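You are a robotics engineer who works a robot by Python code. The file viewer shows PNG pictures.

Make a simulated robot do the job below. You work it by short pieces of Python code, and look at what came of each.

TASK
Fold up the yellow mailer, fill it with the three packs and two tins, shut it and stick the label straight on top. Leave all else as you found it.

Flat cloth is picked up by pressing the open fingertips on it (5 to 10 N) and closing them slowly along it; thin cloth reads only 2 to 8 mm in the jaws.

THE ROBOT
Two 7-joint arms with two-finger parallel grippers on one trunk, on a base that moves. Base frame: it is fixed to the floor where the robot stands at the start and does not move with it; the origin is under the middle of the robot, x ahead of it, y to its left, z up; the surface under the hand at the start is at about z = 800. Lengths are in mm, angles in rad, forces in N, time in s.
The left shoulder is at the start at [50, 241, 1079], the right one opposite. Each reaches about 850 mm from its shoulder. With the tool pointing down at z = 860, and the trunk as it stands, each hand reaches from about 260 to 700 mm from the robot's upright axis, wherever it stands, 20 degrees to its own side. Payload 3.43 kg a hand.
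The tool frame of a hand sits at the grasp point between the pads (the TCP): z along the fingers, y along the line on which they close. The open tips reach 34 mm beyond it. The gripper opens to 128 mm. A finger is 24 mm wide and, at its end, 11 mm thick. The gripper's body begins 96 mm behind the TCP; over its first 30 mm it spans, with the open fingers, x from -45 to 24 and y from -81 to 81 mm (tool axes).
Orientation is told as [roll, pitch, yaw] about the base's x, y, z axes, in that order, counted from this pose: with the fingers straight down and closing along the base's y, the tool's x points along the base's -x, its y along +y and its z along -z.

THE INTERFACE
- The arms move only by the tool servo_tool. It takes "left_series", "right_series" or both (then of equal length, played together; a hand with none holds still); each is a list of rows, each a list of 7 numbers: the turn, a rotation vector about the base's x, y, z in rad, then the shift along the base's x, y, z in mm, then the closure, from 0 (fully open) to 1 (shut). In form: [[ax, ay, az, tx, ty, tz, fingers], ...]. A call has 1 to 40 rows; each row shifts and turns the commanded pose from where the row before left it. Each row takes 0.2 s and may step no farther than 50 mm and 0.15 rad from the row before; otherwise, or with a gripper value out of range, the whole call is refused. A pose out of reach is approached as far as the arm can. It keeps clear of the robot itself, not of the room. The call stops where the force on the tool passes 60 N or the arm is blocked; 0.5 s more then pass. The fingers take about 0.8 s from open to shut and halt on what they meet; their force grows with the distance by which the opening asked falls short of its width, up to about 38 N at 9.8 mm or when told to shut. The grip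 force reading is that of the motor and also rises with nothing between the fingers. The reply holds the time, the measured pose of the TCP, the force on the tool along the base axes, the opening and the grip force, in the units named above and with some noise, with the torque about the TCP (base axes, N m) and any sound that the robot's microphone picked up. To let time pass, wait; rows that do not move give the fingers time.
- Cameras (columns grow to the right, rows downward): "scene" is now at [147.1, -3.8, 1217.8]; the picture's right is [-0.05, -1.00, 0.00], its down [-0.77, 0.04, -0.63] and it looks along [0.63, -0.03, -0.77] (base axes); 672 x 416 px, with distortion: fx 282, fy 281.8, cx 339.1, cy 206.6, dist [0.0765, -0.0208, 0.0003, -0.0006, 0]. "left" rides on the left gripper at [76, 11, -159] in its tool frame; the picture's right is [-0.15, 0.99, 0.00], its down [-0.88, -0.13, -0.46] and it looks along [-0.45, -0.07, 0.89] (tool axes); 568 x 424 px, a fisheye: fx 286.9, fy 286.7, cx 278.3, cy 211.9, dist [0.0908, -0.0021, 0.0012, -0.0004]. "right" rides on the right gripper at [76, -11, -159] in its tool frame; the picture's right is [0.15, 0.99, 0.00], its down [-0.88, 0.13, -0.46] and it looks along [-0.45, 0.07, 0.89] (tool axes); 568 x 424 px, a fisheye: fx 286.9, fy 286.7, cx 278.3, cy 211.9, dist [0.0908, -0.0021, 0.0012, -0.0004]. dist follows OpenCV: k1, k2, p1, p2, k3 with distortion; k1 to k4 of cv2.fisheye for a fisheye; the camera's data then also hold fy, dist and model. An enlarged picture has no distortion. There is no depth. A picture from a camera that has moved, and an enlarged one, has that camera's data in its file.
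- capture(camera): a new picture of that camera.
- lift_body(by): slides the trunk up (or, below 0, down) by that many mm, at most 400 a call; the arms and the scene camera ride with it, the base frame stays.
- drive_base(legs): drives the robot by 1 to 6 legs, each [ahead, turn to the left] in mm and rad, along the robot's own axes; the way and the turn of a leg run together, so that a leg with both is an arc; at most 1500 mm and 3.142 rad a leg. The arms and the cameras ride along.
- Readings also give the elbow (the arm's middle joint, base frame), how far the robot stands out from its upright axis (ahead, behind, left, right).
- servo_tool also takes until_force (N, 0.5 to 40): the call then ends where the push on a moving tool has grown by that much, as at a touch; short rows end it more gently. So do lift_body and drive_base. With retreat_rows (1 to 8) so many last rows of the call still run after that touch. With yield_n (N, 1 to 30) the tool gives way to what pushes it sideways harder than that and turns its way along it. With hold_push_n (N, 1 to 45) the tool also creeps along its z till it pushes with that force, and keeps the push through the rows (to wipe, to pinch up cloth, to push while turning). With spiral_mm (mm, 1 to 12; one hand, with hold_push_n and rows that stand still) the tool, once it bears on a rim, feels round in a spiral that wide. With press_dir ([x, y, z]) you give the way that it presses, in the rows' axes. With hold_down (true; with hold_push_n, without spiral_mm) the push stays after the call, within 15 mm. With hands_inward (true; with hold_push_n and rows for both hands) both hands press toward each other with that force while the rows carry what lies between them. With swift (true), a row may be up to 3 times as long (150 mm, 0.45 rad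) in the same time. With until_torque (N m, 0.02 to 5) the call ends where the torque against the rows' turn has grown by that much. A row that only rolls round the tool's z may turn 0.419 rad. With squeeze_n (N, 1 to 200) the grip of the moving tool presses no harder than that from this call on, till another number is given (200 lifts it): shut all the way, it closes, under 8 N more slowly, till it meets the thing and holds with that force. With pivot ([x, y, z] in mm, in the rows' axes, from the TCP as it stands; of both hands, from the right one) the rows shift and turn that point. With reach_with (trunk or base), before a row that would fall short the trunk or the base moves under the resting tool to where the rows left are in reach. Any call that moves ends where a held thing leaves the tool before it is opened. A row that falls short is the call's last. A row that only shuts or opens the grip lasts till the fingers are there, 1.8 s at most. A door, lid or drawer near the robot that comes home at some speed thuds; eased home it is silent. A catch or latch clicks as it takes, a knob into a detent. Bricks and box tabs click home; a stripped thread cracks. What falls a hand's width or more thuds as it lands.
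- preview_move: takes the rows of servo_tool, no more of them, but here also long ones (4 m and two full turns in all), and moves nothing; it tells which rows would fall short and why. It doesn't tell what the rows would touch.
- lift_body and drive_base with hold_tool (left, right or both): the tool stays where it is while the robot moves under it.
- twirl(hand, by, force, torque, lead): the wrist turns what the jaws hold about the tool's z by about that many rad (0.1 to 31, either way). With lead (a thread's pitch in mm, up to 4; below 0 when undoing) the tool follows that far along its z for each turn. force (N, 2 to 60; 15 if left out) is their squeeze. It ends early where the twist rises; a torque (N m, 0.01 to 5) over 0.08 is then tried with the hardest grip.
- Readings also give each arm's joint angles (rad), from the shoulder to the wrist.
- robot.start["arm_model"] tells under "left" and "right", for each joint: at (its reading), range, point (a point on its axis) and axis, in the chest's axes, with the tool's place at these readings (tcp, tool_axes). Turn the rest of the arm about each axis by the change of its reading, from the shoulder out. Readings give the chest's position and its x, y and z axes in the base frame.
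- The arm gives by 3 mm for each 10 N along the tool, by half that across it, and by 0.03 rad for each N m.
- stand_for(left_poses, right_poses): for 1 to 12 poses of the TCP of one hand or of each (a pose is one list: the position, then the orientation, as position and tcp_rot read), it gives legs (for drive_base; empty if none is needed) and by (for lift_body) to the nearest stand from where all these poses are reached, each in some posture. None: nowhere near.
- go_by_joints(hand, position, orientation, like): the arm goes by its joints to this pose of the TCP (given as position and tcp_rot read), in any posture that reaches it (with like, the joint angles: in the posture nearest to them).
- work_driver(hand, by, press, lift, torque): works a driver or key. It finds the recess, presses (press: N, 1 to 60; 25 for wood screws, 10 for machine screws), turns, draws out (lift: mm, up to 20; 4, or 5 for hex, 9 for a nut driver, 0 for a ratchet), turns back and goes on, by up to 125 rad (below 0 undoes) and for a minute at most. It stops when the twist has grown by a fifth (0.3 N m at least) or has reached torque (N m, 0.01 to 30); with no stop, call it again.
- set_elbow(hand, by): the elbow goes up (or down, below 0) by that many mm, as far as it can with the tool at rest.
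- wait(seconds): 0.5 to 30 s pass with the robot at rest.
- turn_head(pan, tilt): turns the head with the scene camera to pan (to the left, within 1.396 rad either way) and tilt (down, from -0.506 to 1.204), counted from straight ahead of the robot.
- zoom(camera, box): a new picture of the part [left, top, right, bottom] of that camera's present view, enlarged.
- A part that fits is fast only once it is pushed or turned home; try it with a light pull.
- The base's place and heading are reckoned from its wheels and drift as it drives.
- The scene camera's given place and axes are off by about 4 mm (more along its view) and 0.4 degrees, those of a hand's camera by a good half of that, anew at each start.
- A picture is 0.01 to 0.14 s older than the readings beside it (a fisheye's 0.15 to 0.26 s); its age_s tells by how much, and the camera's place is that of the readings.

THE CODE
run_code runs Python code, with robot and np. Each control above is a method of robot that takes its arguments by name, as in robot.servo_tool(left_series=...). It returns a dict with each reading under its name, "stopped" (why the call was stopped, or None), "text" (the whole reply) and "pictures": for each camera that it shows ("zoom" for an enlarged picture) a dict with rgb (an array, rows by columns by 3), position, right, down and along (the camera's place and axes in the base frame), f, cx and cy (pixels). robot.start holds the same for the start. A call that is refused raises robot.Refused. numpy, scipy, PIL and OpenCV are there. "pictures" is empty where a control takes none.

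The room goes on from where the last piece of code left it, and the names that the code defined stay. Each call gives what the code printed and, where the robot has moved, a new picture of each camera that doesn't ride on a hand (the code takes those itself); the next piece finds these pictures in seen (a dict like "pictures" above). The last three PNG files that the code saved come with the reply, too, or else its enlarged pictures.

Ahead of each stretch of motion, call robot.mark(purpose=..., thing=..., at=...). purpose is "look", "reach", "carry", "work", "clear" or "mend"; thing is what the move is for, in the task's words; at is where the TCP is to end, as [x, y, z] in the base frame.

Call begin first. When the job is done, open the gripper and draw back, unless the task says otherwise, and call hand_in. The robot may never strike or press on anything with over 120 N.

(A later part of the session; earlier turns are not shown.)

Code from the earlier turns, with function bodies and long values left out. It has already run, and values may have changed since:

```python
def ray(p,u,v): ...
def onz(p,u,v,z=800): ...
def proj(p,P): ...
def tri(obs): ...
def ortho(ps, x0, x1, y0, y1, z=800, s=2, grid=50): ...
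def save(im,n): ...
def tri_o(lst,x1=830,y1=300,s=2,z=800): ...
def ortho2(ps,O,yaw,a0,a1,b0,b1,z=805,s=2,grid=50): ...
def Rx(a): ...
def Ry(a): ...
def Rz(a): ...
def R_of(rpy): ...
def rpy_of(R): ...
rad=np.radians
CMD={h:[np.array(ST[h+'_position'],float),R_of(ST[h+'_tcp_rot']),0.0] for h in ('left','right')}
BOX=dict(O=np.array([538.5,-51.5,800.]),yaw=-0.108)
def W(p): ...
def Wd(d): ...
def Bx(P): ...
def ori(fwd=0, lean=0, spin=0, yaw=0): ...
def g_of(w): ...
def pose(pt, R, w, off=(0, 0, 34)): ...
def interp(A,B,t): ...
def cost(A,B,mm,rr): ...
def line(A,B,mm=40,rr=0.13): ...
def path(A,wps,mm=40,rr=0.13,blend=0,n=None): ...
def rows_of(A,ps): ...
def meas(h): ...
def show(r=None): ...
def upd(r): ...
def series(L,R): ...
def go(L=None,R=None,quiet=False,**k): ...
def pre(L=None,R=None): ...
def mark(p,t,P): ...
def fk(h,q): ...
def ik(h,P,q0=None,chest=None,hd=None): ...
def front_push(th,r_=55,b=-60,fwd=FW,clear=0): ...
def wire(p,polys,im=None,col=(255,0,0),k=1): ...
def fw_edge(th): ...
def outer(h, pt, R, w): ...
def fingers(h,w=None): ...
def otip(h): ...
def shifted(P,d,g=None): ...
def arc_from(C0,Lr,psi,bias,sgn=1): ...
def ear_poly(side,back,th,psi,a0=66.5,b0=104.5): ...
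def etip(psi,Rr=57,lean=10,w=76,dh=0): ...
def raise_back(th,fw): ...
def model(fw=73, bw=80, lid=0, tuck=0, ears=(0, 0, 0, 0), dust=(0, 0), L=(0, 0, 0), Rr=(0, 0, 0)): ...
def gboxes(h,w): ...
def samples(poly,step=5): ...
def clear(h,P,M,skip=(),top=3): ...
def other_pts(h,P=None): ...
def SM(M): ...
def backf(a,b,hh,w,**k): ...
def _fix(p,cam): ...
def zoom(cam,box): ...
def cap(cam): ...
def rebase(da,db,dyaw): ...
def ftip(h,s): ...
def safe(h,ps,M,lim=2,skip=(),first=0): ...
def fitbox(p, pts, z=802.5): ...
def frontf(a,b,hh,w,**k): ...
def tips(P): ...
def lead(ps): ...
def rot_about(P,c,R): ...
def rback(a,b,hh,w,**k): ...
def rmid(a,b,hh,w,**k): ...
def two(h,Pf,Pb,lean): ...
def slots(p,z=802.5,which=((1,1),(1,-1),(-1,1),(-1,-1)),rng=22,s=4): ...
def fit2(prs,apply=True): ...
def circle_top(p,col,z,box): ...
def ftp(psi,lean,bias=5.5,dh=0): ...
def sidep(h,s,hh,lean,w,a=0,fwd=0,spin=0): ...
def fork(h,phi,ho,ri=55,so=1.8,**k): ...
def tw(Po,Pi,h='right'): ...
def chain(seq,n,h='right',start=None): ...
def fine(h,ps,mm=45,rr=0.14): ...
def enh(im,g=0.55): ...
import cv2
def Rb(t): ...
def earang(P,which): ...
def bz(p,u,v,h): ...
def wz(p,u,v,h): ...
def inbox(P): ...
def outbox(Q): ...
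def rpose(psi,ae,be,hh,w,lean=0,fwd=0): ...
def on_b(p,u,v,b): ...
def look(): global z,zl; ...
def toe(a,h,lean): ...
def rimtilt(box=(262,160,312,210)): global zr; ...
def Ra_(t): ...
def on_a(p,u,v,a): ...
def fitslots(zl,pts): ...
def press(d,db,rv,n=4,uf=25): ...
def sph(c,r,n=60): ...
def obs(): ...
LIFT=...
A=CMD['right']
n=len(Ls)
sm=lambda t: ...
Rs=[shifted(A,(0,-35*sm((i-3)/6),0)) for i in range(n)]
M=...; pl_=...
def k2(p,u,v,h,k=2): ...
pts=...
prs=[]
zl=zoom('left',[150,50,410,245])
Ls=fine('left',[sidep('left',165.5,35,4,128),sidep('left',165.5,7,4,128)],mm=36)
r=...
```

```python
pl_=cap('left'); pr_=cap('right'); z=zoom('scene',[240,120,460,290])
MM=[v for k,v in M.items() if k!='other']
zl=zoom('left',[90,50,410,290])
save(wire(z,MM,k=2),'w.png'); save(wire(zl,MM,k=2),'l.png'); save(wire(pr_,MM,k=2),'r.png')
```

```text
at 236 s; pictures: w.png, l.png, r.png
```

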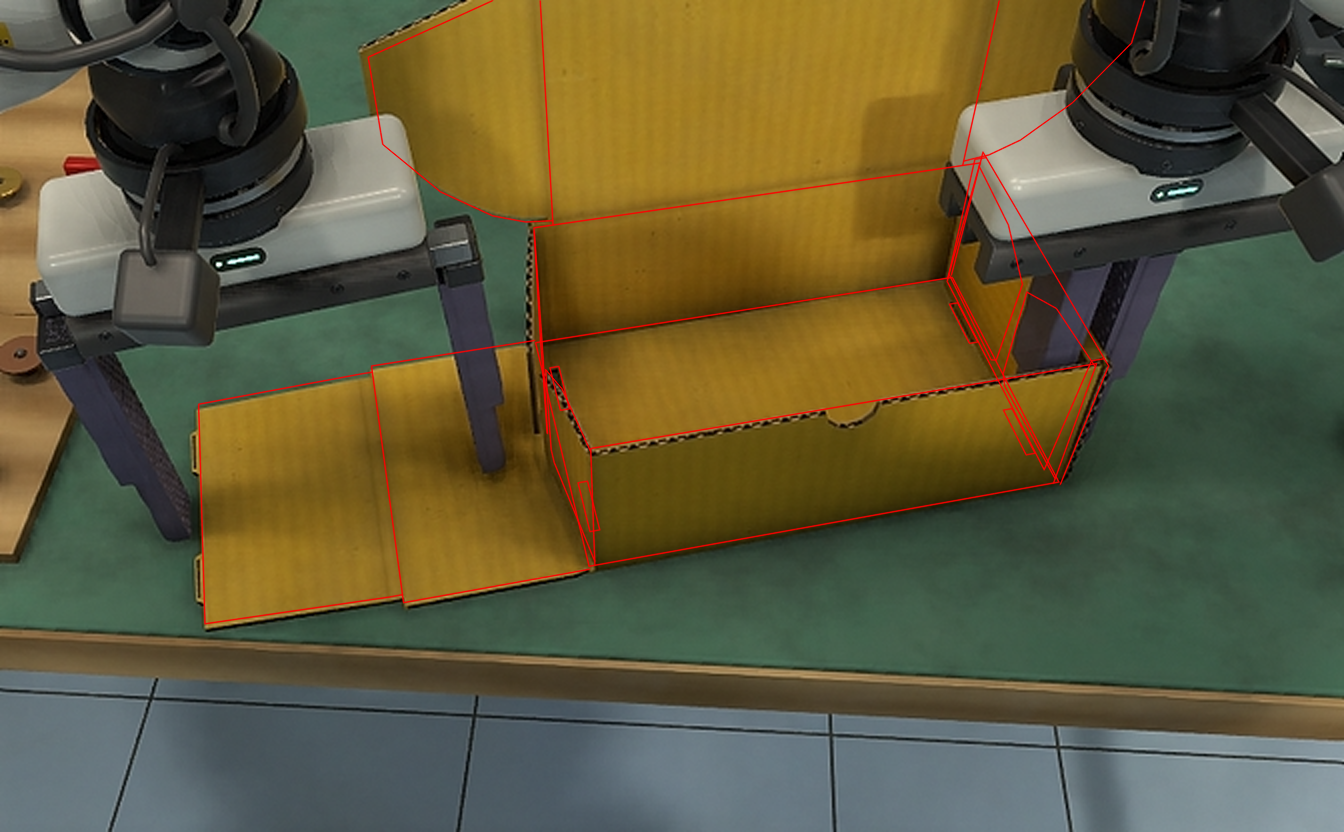

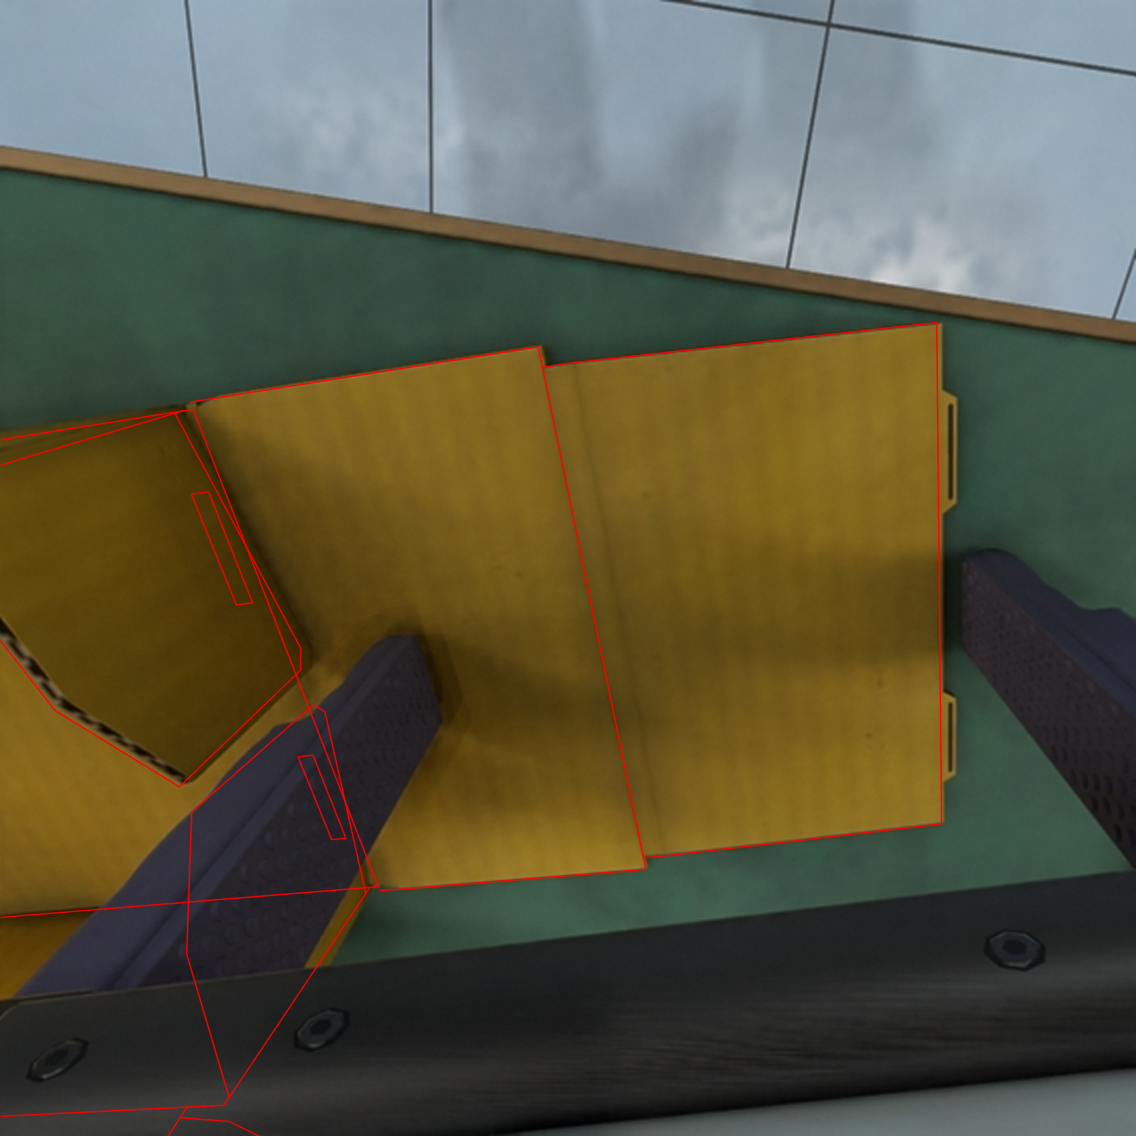

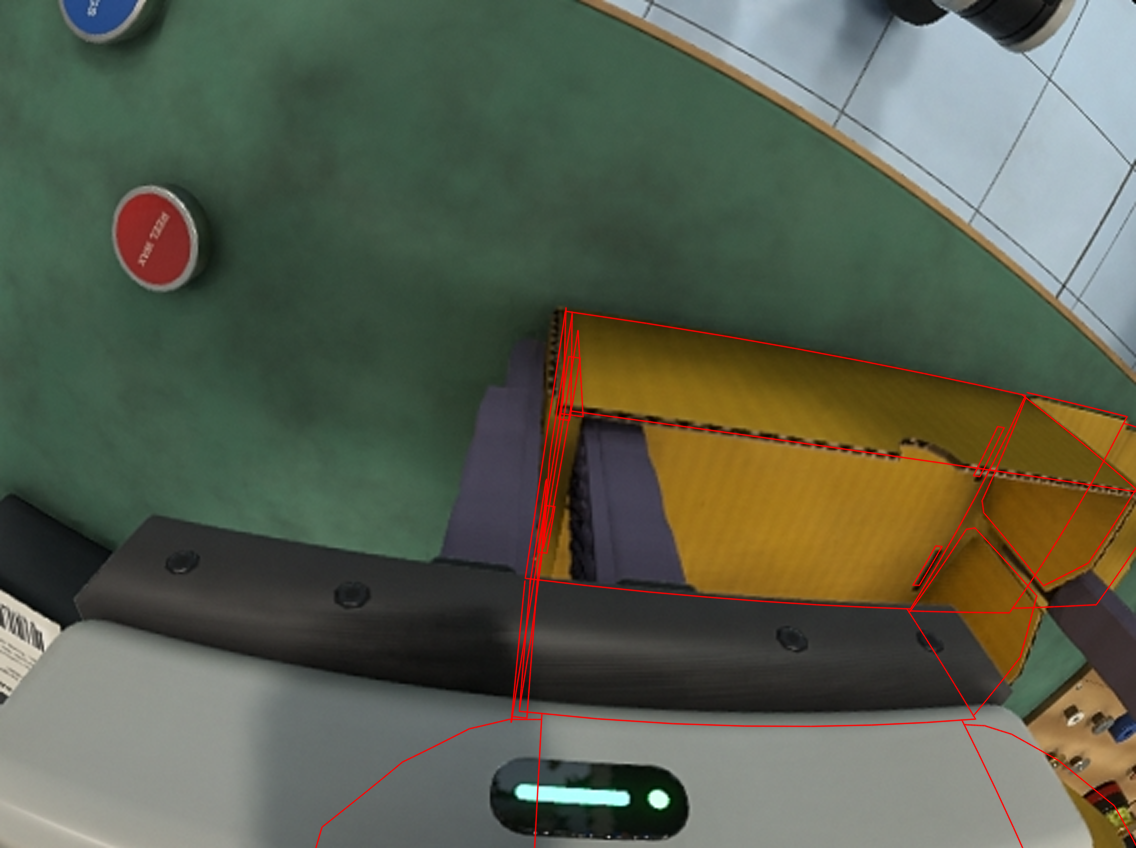

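```python
CMD['right']=meas('right'); A=CMD['right']
c=W((-44.4,-106.5,45))
Rs=[shifted(rot_about(A,c,Ra_(-0.035*t)),(0,0,-1.6*t)) for t in (0.5,1,1)]
L0=CMD['left']
Ls=[shifted(L0,(0,-3.5,0.3)),shifted(L0,(0,-7,0.3)),shifted(L0,(0,-7,0.3))]
mark('work','left side flap of the mailer',Ls[-1])
go(Ls,Rs); print(tips(meas('left')))
zl=zoom('left',[90,50,410,290]); save(wire(zl,MM,k=1),'l.png')
```

```text
t 237.1 stopped: None
  left tip(box) [  3.1 203.4   5. ] dcmd [0.5 2.7 0.8] drot [ 0.005 -0.     0.004] F(box) [0.5 4.5 0.3] M [0.18, 0.02, -0.01] w 127.9 gf 0.4
  right tip(box) [ -45.8 -108.3   16.3] dcmd [-1.3 -1.5  2.1] drot [ 0.021  0.003 -0.002] F(box) [-2.2 -2.6  5.1] M [1.14, 0.26, 0.16] w 9.4 gf 19.1
  | left joints allow a turn about the tool's z of: [0.873, -5.411]
  | right joints allow a turn about the tool's z of: [5.76, -0.524]
[[4.0, 140.0, 9.0], [3.0, 267.0, 1.0]]
at 237 s; pictures: scene, l.png
```

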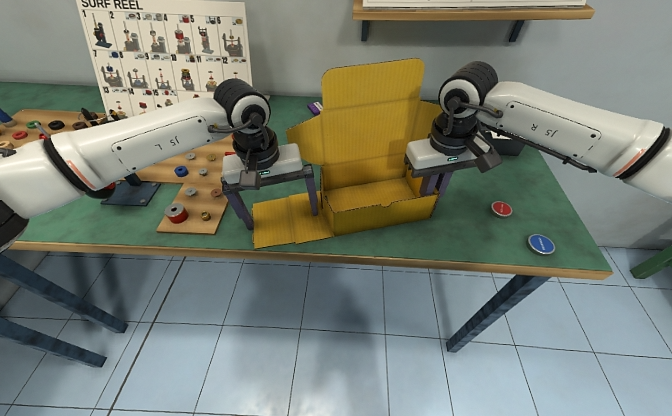

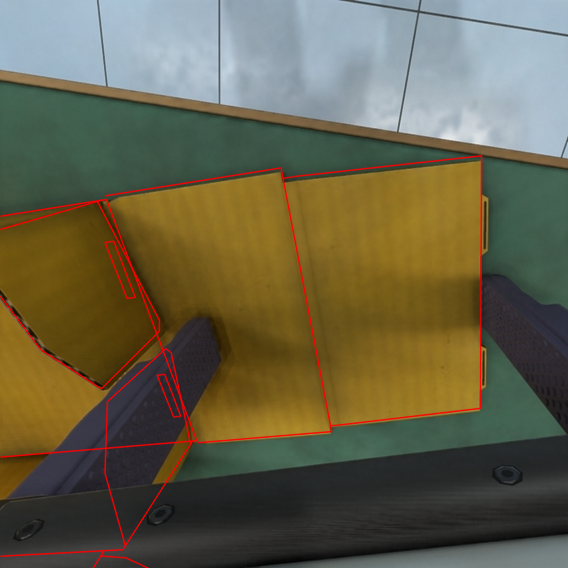

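```python
Ls=[]
for th,r_ in ((2,73.6),(7,72.8),(13,72.6),(20,72.6),(27,72.6),(35,72.6)):
    Ls.append(sidep('left',189+r_*np.cos(rad(th))-106.5,0.2+r_*np.sin(rad(th)),4+18*th/35,128,a=2))
print([tips(p) for p in Ls]); print(tips(CMD['left']))
mark('work','left side flap of the mailer',Ls[-1])
go(Ls); print(tips(meas('left')))
zl=zoom('left',[90,50,410,290]); z=zoom('scene',[200,120,420,290]); save(zl['rgb'],'l.png'); save(z['rgb'],'w.png')
```

```text
[[[2.0, 135.0, 14.0], [2.0, 263.0, 3.0]], [[2.0, 134.0, 26.0], [2.0, 261.0, 9.0]], [[2.0, 134.0, 40.0], [2.0, 260.0, 17.0]], [[2.0, 133.0, 57.0], [2.0, 257.0, 25.0]], [[2.0, 132.0, 72.0], [2.0, 254.0, 33.0]], [[2.0, 130.0, 90.0], [2.0, 248.0, 42.0]]]
[[3.0, 137.0, 8.0], [2.0, 264.0, 0.0]]
t 239.5 stopped: None
  left tip(box) [ -0.2 187.4  64.6] dcmd [-2.  -1.8 -1.2] drot [ 0.     0.003 -0.004] F(box) [0.3 0.6 0.2] M [-0.02, -0.01, 0.01] w 127.9 gf 0.1
  right tip(box) [ -45.4 -108.6   16. ] dcmd [-1.  -1.8  1.8] drot [ 0.022  0.003 -0.003] F(box) [-0.2 -1.7  5.2] M [1.15, 0.24, 0.12] w 9.4 gf 19.7
  | left joints allow a turn about the tool's z of: [0.873, -5.061]
[[-0.0, 128.0, 88.0], [-0.0, 247.0, 41.0]]
at 240 s; pictures: scene, l.png, w.png
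```

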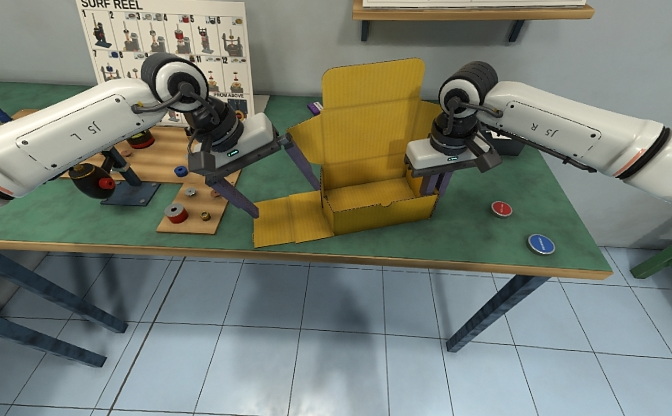

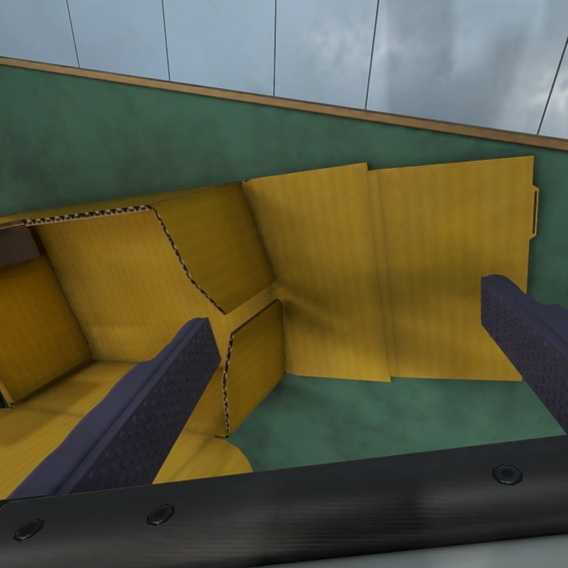

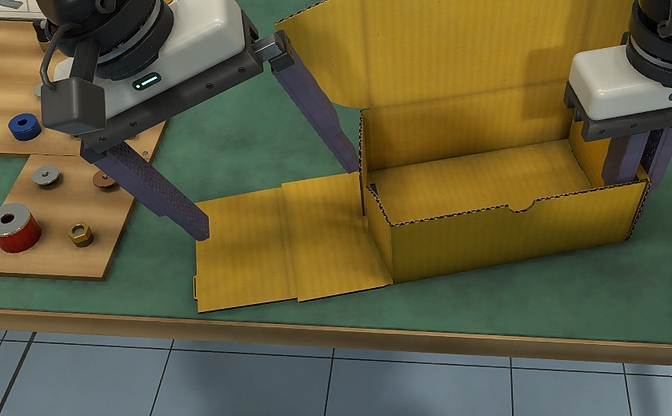

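```python
save(wire(zl,MM,k=2),'l.png')
for nm,uv in (('ff',(532.5,156)),('rf',(366.5,163)),('rb',(391,381))): print(nm,np.round(bz(zl,*uv,2.5),1))
```

```text
ff [-57.7 267.    2.5]
rf [-65.2 186.2   2.5]
rb [ 68.3 186.1   2.5]
at 240 s; pictures: l.png
```

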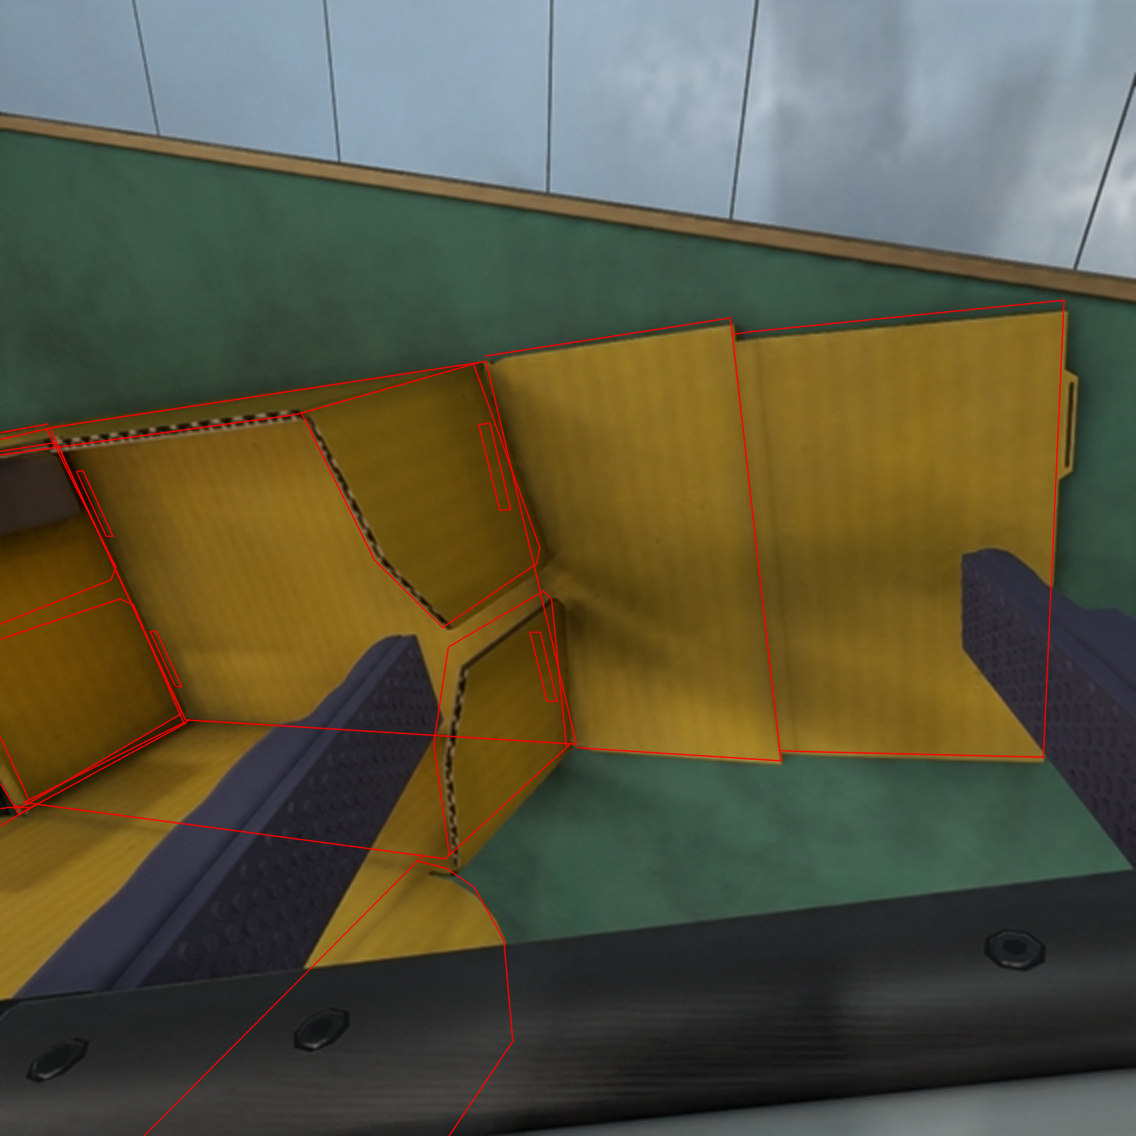

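```python
rebase(0.3,0,-0.006)
Ls=path(CMD['left'],[sidep('left',165.5,22,8,128,a=0),sidep('left',165,6,2.5,128,a=0)],mm=25,rr=0.11,blend=8)
Ls+=[sidep('left',164.5,1,2.5,128),sidep('left',164,-2,2.5,128),sidep('left',160,-2.3,2.5,128),sidep('left',156,-2.3,2.5,128),sidep('left',156,-2.3,2.5,128)]
print([tips(p) for p in Ls])
mark('mend','left side flap of the mailer',Ls[-1])
go(Ls); m=meas('left'); print([Bx(m[0]+m[1]@np.array([0,s*64,34])).round(1) for s in (-1,1)])
zl=zoom('left',[300,130,420,250]); save(zl['rgb'],'l.png')
```

```text
[[[1.0, 135.0, 72.0], [0.0, 257.0, 35.0]], [[0.0, 140.0, 55.0], [0.0, 265.0, 28.0]], [[0.0, 145.0, 36.0], [0.0, 272.0, 20.0]], [[0.0, 144.0, 12.0], [0.0, 272.0, 6.0]], [[0.0, 143.0, 7.0], [0.0, 271.0, 1.0]], [[-0.0, 143.0, 4.0], [-0.0, 271.0, -2.0]], [[-0.0, 139.0, 3.0], [-0.0, 267.0, -2.0]], [[0.0, 135.0, 3.0], [0.0, 263.0, -2.0]], [[0.0, 135.0, 3.0], [0.0, 263.0, -2.0]]]
t 241.4 stopped: None
  left tip(box) [ -1.2 202.8   2.1] dcmd [-1.2  3.5  1.6] drot [0.02  0.004 0.002] F(box) [0.4 7.1 4.3] M [0.55, 0.04, -0.05] w 127.9 gf 0.2
  right tip(box) [ -45.1 -108.9   16.2] dcmd [-1.1 -1.8  2. ] drot [ 0.022  0.003 -0.003] F(box) [ 0.  -2.4  5. ] M [1.12, 0.25, 0.1] w 9.4 gf 19.3
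  | left joints allow a turn about the tool's z of: [0.873, -5.411]
[array([ -1.1, 138.8,   3.6]), array([ -1.4, 266.8,   0.6])]
at 241 s; pictures: scene, l.png
```

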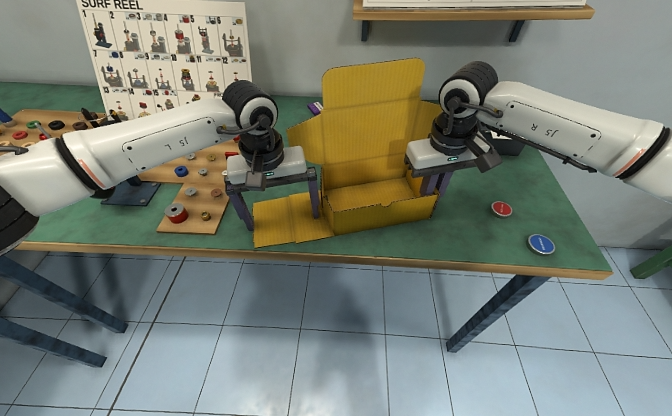

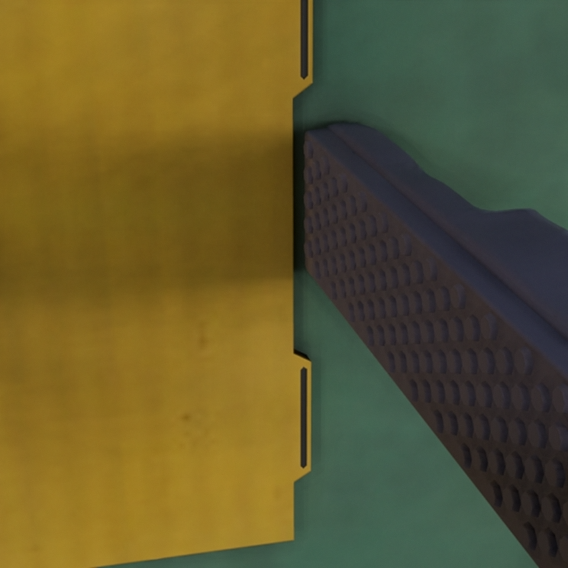

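```python
for nm,uv,h in (('edge',(293.5,200),2.5),('edge2',(294,540),2.5),('padf',(305,133),0.6),('padb',(306,268),0.6)): print(nm,np.round(bz(zl,*uv,h),1))
print(zl['position'],Bx(zl['position']))
zl2=zoom('left',[345,140,405,200]); save(enh(zl2['rgb'],0.6),'l.png')
```

```text
edge [ -4.9 263.6   2.5]
edge2 [ 60.6 263.6   2.5]
padf [-15.  265.9   0.6]
padb [  7.9 266.1   0.6]
[449.07124949 100.78176088 992.09782998] [-75.37508138 215.99536563 192.09782998]
at 241 s; pictures: l.png
```

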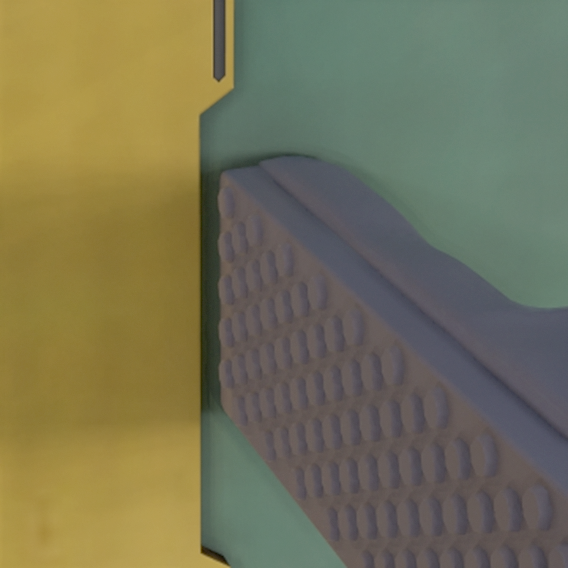

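```python
zl=zoom('left',[130,70,400,270]); z=zoom('scene',[230,170,350,260])
save(wire(zl,MM,k=2),'l.png'); save(wire(z,MM,k=2),'w.png'); pr_=cap('right'); save(wire(pr_,MM,k=2),'r.png')
```

```text
at 241 s; pictures: l.png, w.png, r.png
```

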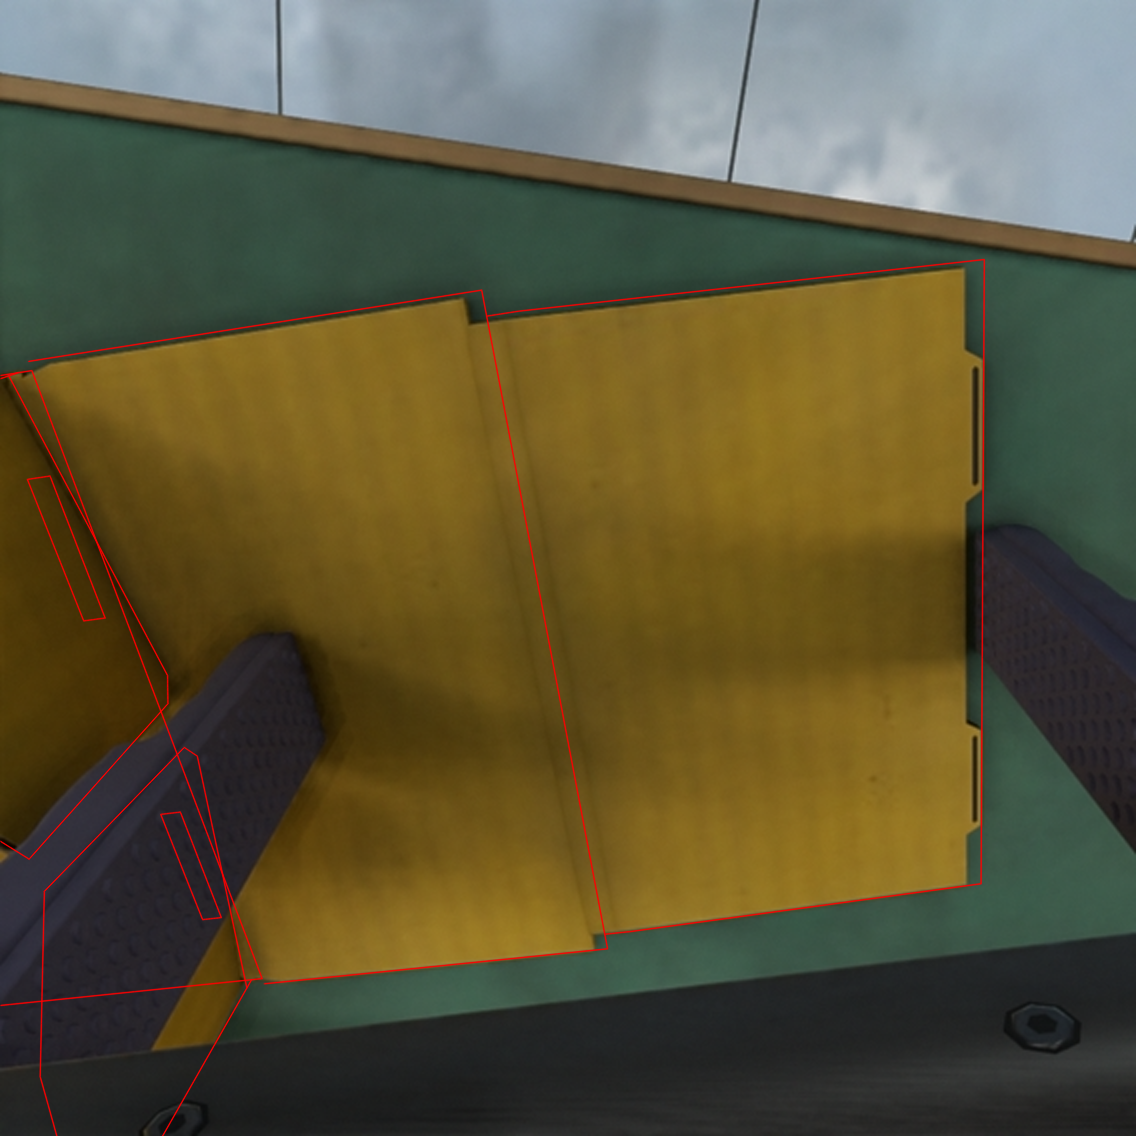

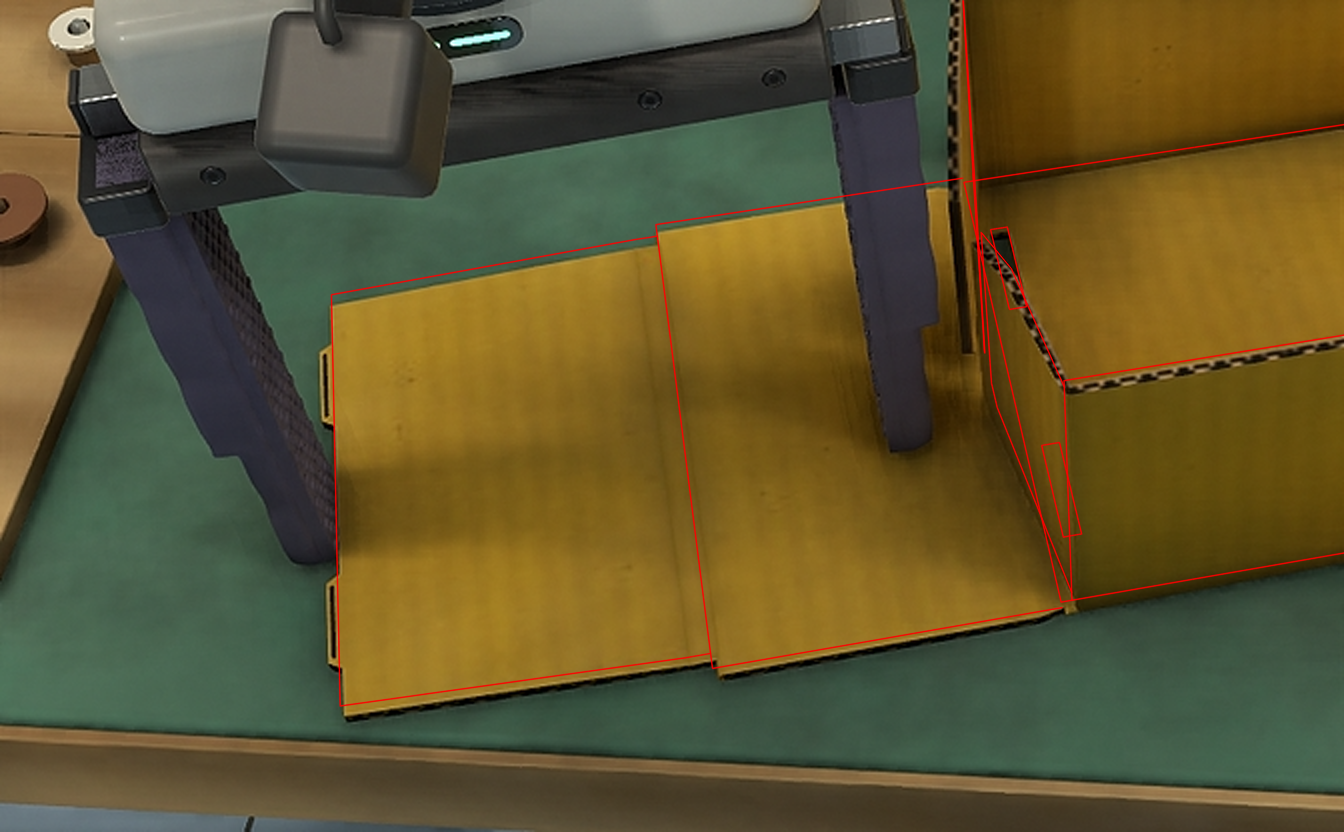

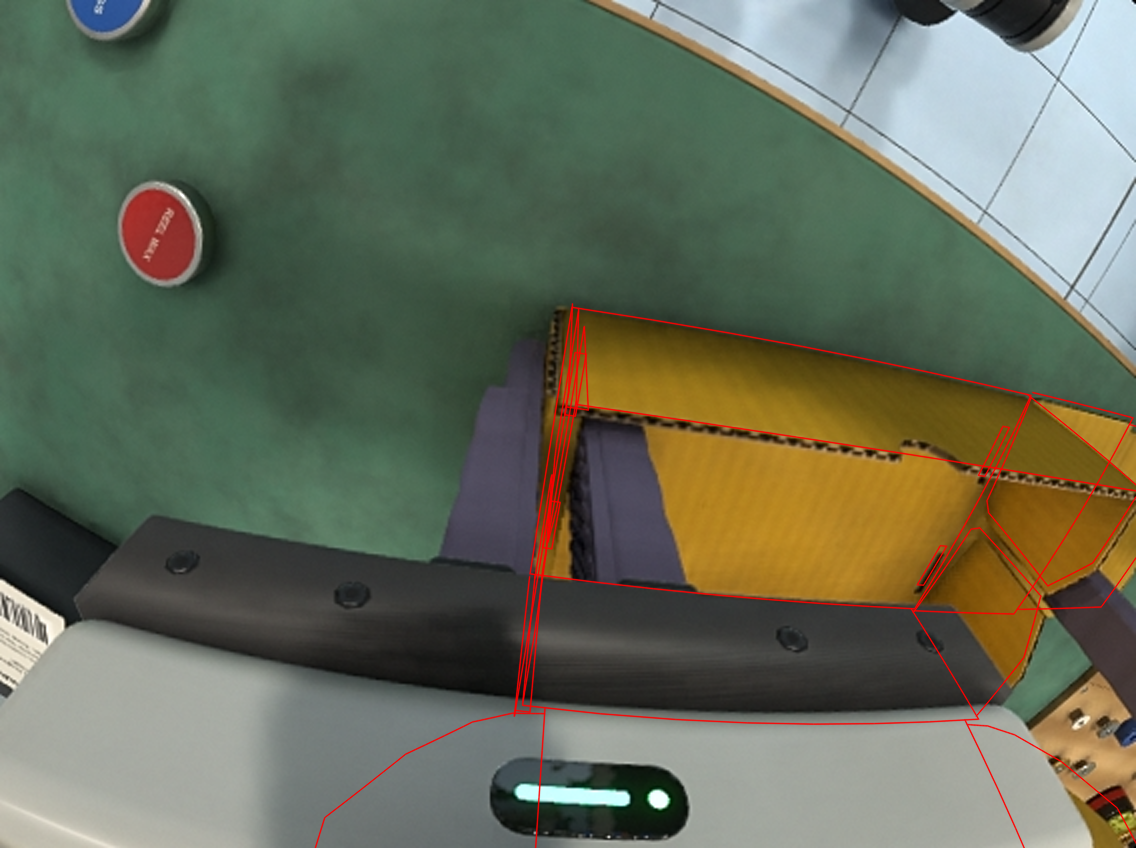

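```python
rebase(0.7,-2.5,0)
Ls=[sidep('left',156,-1.2,2.8,128),sidep('left',153,-1.2,3.0,128),sidep('left',153,-1.2,3.0,128)]
mark('work','left side flap of the mailer',Ls[-1])
go(Ls); m=meas('left'); print([Bx(m[0]+m[1]@np.array([0,s*64,34])).round(1) for s in (-1,1)])
zl=zoom('left',[300,130,420,250]); save(zl['rgb'],'l.png')
```

```text
t 242.2 stopped: None
  left tip(box) [ -1.4 202.9   1.7] dcmd [-1.3  6.3 -0.4] drot [0.028 0.007 0.009] F(box) [-0.9 11.2  4.6] M [0.75, 0.12, 0.05] w 127.9 gf 0.2
  right tip(box) [ -46.8 -107.6   16.5] dcmd [-2.1 -3.   2.3] drot [ 0.021  0.002 -0.008] F(box) [-1.9 -5.   5.4] M [1.15, 0.24, 0.1] w 9.4 gf 19.2
  | left joints allow a turn about the tool's z of: [0.873, -5.411]
[array([ -0.8, 138.9,   3.2]), array([-2.000e+00,  2.668e+02,  2.000e-01])]
at 242 s; pictures: scene, l.png
```

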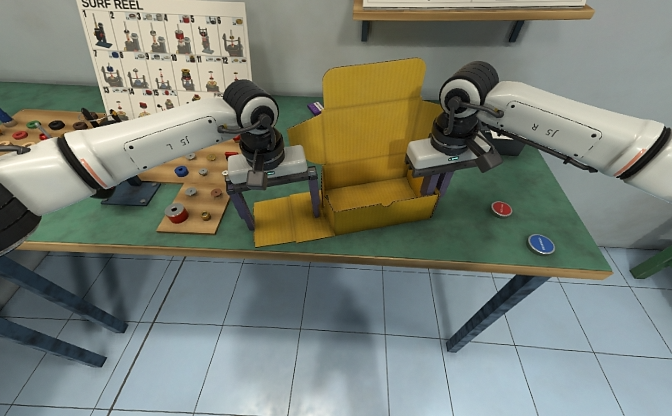

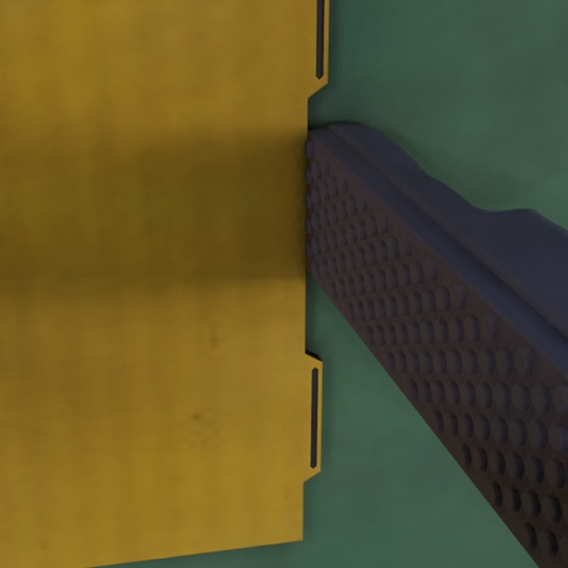

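```python
Ls=[]
for th,r_,ln in ((1,70.8,4.5),(4,70.8,6.5),(9,71,9),(15,71.3,12),(22,71.6,15.5)):
    Ls.append(sidep('left',189+r_*np.cos(rad(th))-106.5,0.0+r_*np.sin(rad(th)),ln,128,a=0))
print([tips(p) for p in Ls]); print(tips(CMD['left']))
go(Ls); print(tips(meas('left')))
zl=zoom('left',[90,50,410,290]); z=zoom('scene',[200,120,420,290]); save(zl['rgb'],'l.png'); save(z['rgb'],'w.png')
```

```text
[[[0.0, 132.0, 11.0], [0.0, 260.0, 1.0]], [[0.0, 132.0, 19.0], [-0.0, 260.0, 5.0]], [[-0.0, 133.0, 31.0], [-0.0, 259.0, 11.0]], [[0.0, 133.0, 45.0], [-0.0, 258.0, 18.0]], [[0.0, 132.0, 61.0], [0.0, 255.0, 27.0]]]
[[-0.0, 132.0, 5.0], [0.0, 260.0, -1.0]]
t 243.8 stopped: None
  left tip(box) [ -1.4 197.5  42.3] dcmd [-1.4  3.2 -1.5] drot [0.017 0.005 0.001] F(box) [2.  8.9 1.8] M [0.56, 0.01, -0.11] w 127.9 gf 0.2
  right tip(box) [ -46.8 -109.7   16.4] dcmd [-2.  -5.   2.2] drot [ 0.017  0.002 -0.01 ] F(box) [-0.9 -7.9  7.1] M [1.16, 0.39, 0.06] w 9.5 gf 19.9
  | left joints allow a turn about the tool's z of: [0.873, -5.061]
[[-1.0, 136.0, 58.0], [-2.0, 259.0, 26.0]]
at 244 s; pictures: scene, l.png, w.png
```

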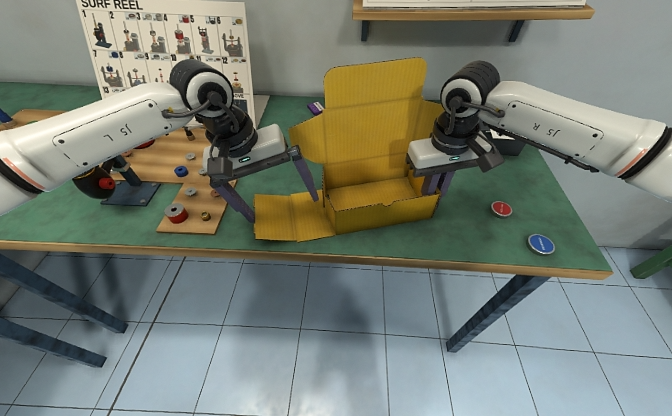

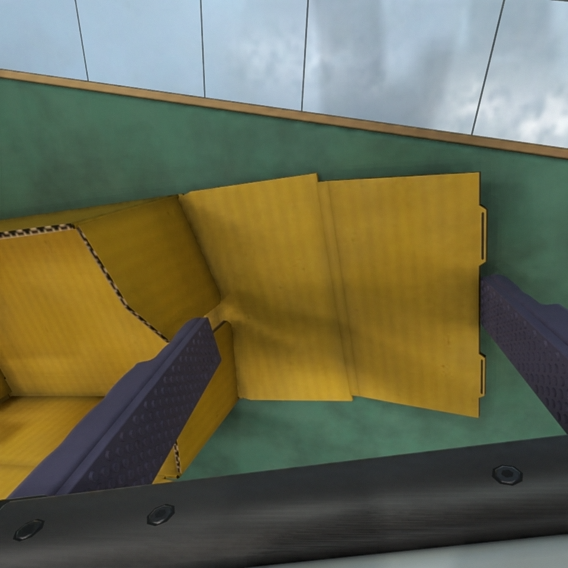

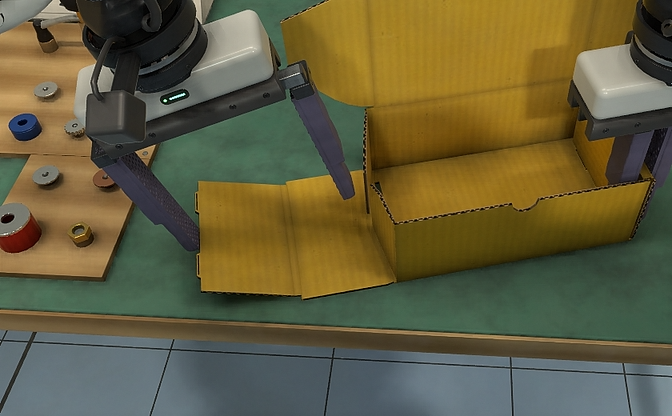

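```python
Ls=[sidep('left',189+72*np.cos(rad(th))-106.5,72*np.sin(rad(th)),ln,128) for th,ln in ((28,18.5),(35,22))]+[sidep('left',s,h,l,128) for s,h,l in LIFT[:7]]
Ls=fine('left',Ls)
M=model(fw=92,bw=92,lid=-4,ears=(83,90,79,90),L=(0,0,0),Rr=(90,90,90)); M['other']=other_pts('right'); M.update(obs())
if safe('left',Ls,M,skip=('i1','o1')):
    mark('work','left side flap of the mailer',Ls[-1])
    go(Ls); print(tips(meas('left')))
    zl=cap('left'); z=zoom('scene',[200,100,420,270]); save(zl['rgb'],'l.png'); save(z['rgb'],'w.png')
```

```text
[(13, 'be1', 'tip-'), (26, 'be1', 'tip-'), (32, 'be1', 'tip-'), (37, 'be1', 'tip-'), (44, 'be1', 'tip-'), (51, 'fe1', 'tip-'), (53, 'd1', 'tip-'), (53, 'd1', 'tip-'), (46, 'be1', 'tip+')]
every row is in reach
t 246.0 stopped: None
  left tip(box) [ -2.6 122.5  88. ] dcmd [-2.4  2.7 -2. ] drot [ 0.013  0.005 -0.005] F(box) [-0.5  5.2  0.6] M [0.36, 0.16, 0.03] w 127.9 gf 0.2
  right tip(box) [ -46.4 -108.6   16.8] dcmd [-1.6 -3.9  2.6] drot [ 0.018  0.002 -0.01 ] F(box) [-1.2 -4.2  5.8] M [1.15, 0.19, -0.02] w 9.5 gf 19.5
  | left joints allow a turn about the tool's z of: [0.524, -5.411]
[[-3.0, 80.0, 136.0], [-2.0, 165.0, 40.0]]
at 246 s; pictures: scene, l.png, w.png
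```

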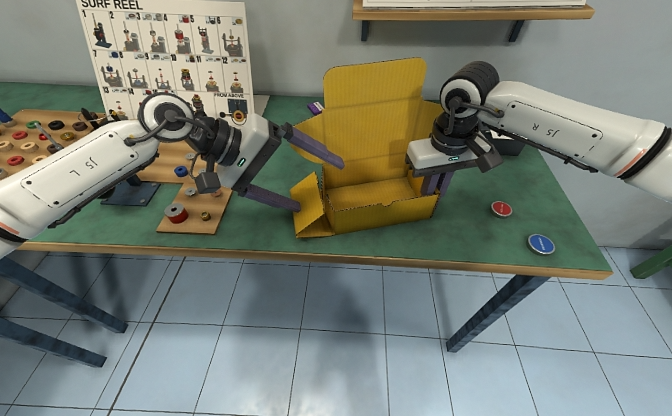

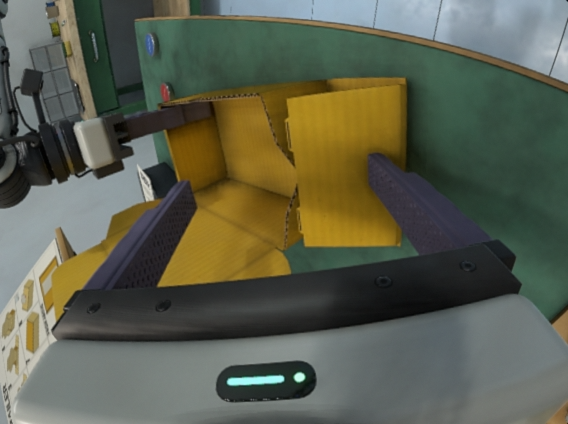

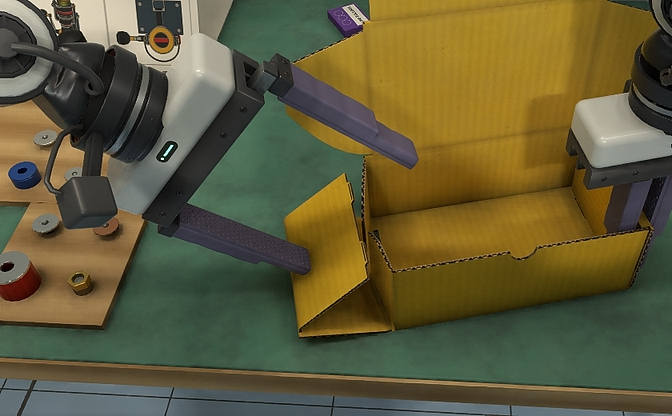

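```python
def sp(b,h,lean,w=128,a=0): return sidep('left',b-106.5,h,lean,w,a=a)
Ls=path(CMD['left'],[sp(185,42,40),sp(203,30,25),sp(201,12,10),sp(196,2.5,5)],mm=25,rr=0.12,blend=8)+[sp(191,0.6,5),sp(186,0.4,5),sp(186,0.4,5)]
print([tips(p) for p in Ls])
if safe('left',Ls,M,skip=('i1','o1','base')):
    mark('mend','left side flap of the mailer',Ls[-1])
    go(Ls); m=meas('left'); print([Bx(m[0]+m[1]@np.array([0,s*64,34])).round(1) for s in (-1,1)])
    zl=cap('left'); z=zoom('scene',[240,160,350,260]); save(cv2.resize(zl['rgb'],None,fx=2,fy=2),'l.png'); save(cv2.resize(z['rgb'],None,fx=1.5,fy=1.5),'w.png')
```

```text
[[[-0.0, 84.0, 128.0], [-0.0, 178.0, 42.0]], [[-0.0, 86.0, 115.0], [-0.0, 189.0, 39.0]], [[-0.0, 86.0, 98.0], [0.0, 197.0, 34.0]], [[0.0, 85.0, 80.0], [0.0, 202.0, 28.0]], [[0.0, 80.0, 59.0], [0.0, 202.0, 21.0]], [[-0.0, 76.0, 38.0], [0.0, 201.0, 13.0]], [[0.0, 68.0, 14.0], [0.0, 196.0, 2.0]], [[0.0, 63.0, 12.0], [0.0, 191.0, 1.0]], [[0.0, 58.0, 12.0], [0.0, 186.0, 0.0]], [[0.0, 58.0, 12.0], [0.0, 186.0, 0.0]]]
[(53, 'd1', 'tip-'), (49, 'fe1', 'tip-'), (36, 'fe1', 'tip-'), (27, 'fe1', 'tip-'), (22, 'd1', 'plug'), (21, 'd1', 'plug'), (20, 'd1', 'plug'), (20, 'd1', 'plug'), (20, 'd1', 'plug'), (20, 'd1', 'plug')]
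every row is in reach
t 248.3 stopped: None
  left tip(box) [ -1.6 125.8   6.1] dcmd [-1.3  3.1  0.2] drot [ 0.011  0.012 -0.001] F(box) [-0.4  6.1  1.9] M [0.36, 0.14, 0.0] w 127.9 gf 0.1
  right tip(box) [ -45.6 -105.8   16.5] dcmd [-0.9 -1.1  2.3] drot [ 0.018  0.002 -0.009] F(box) [-0.1 -3.5  5.5] M [1.13, 0.19, -0.05] w 9.4 gf 19.7
  | left joints allow a turn about the tool's z of: [0.873, -5.411]
[array([-1.6, 62. , 10.9]), array([ -1.6, 189.6,   1.3])]
at 248 s; pictures: scene, l.png, w.png
```

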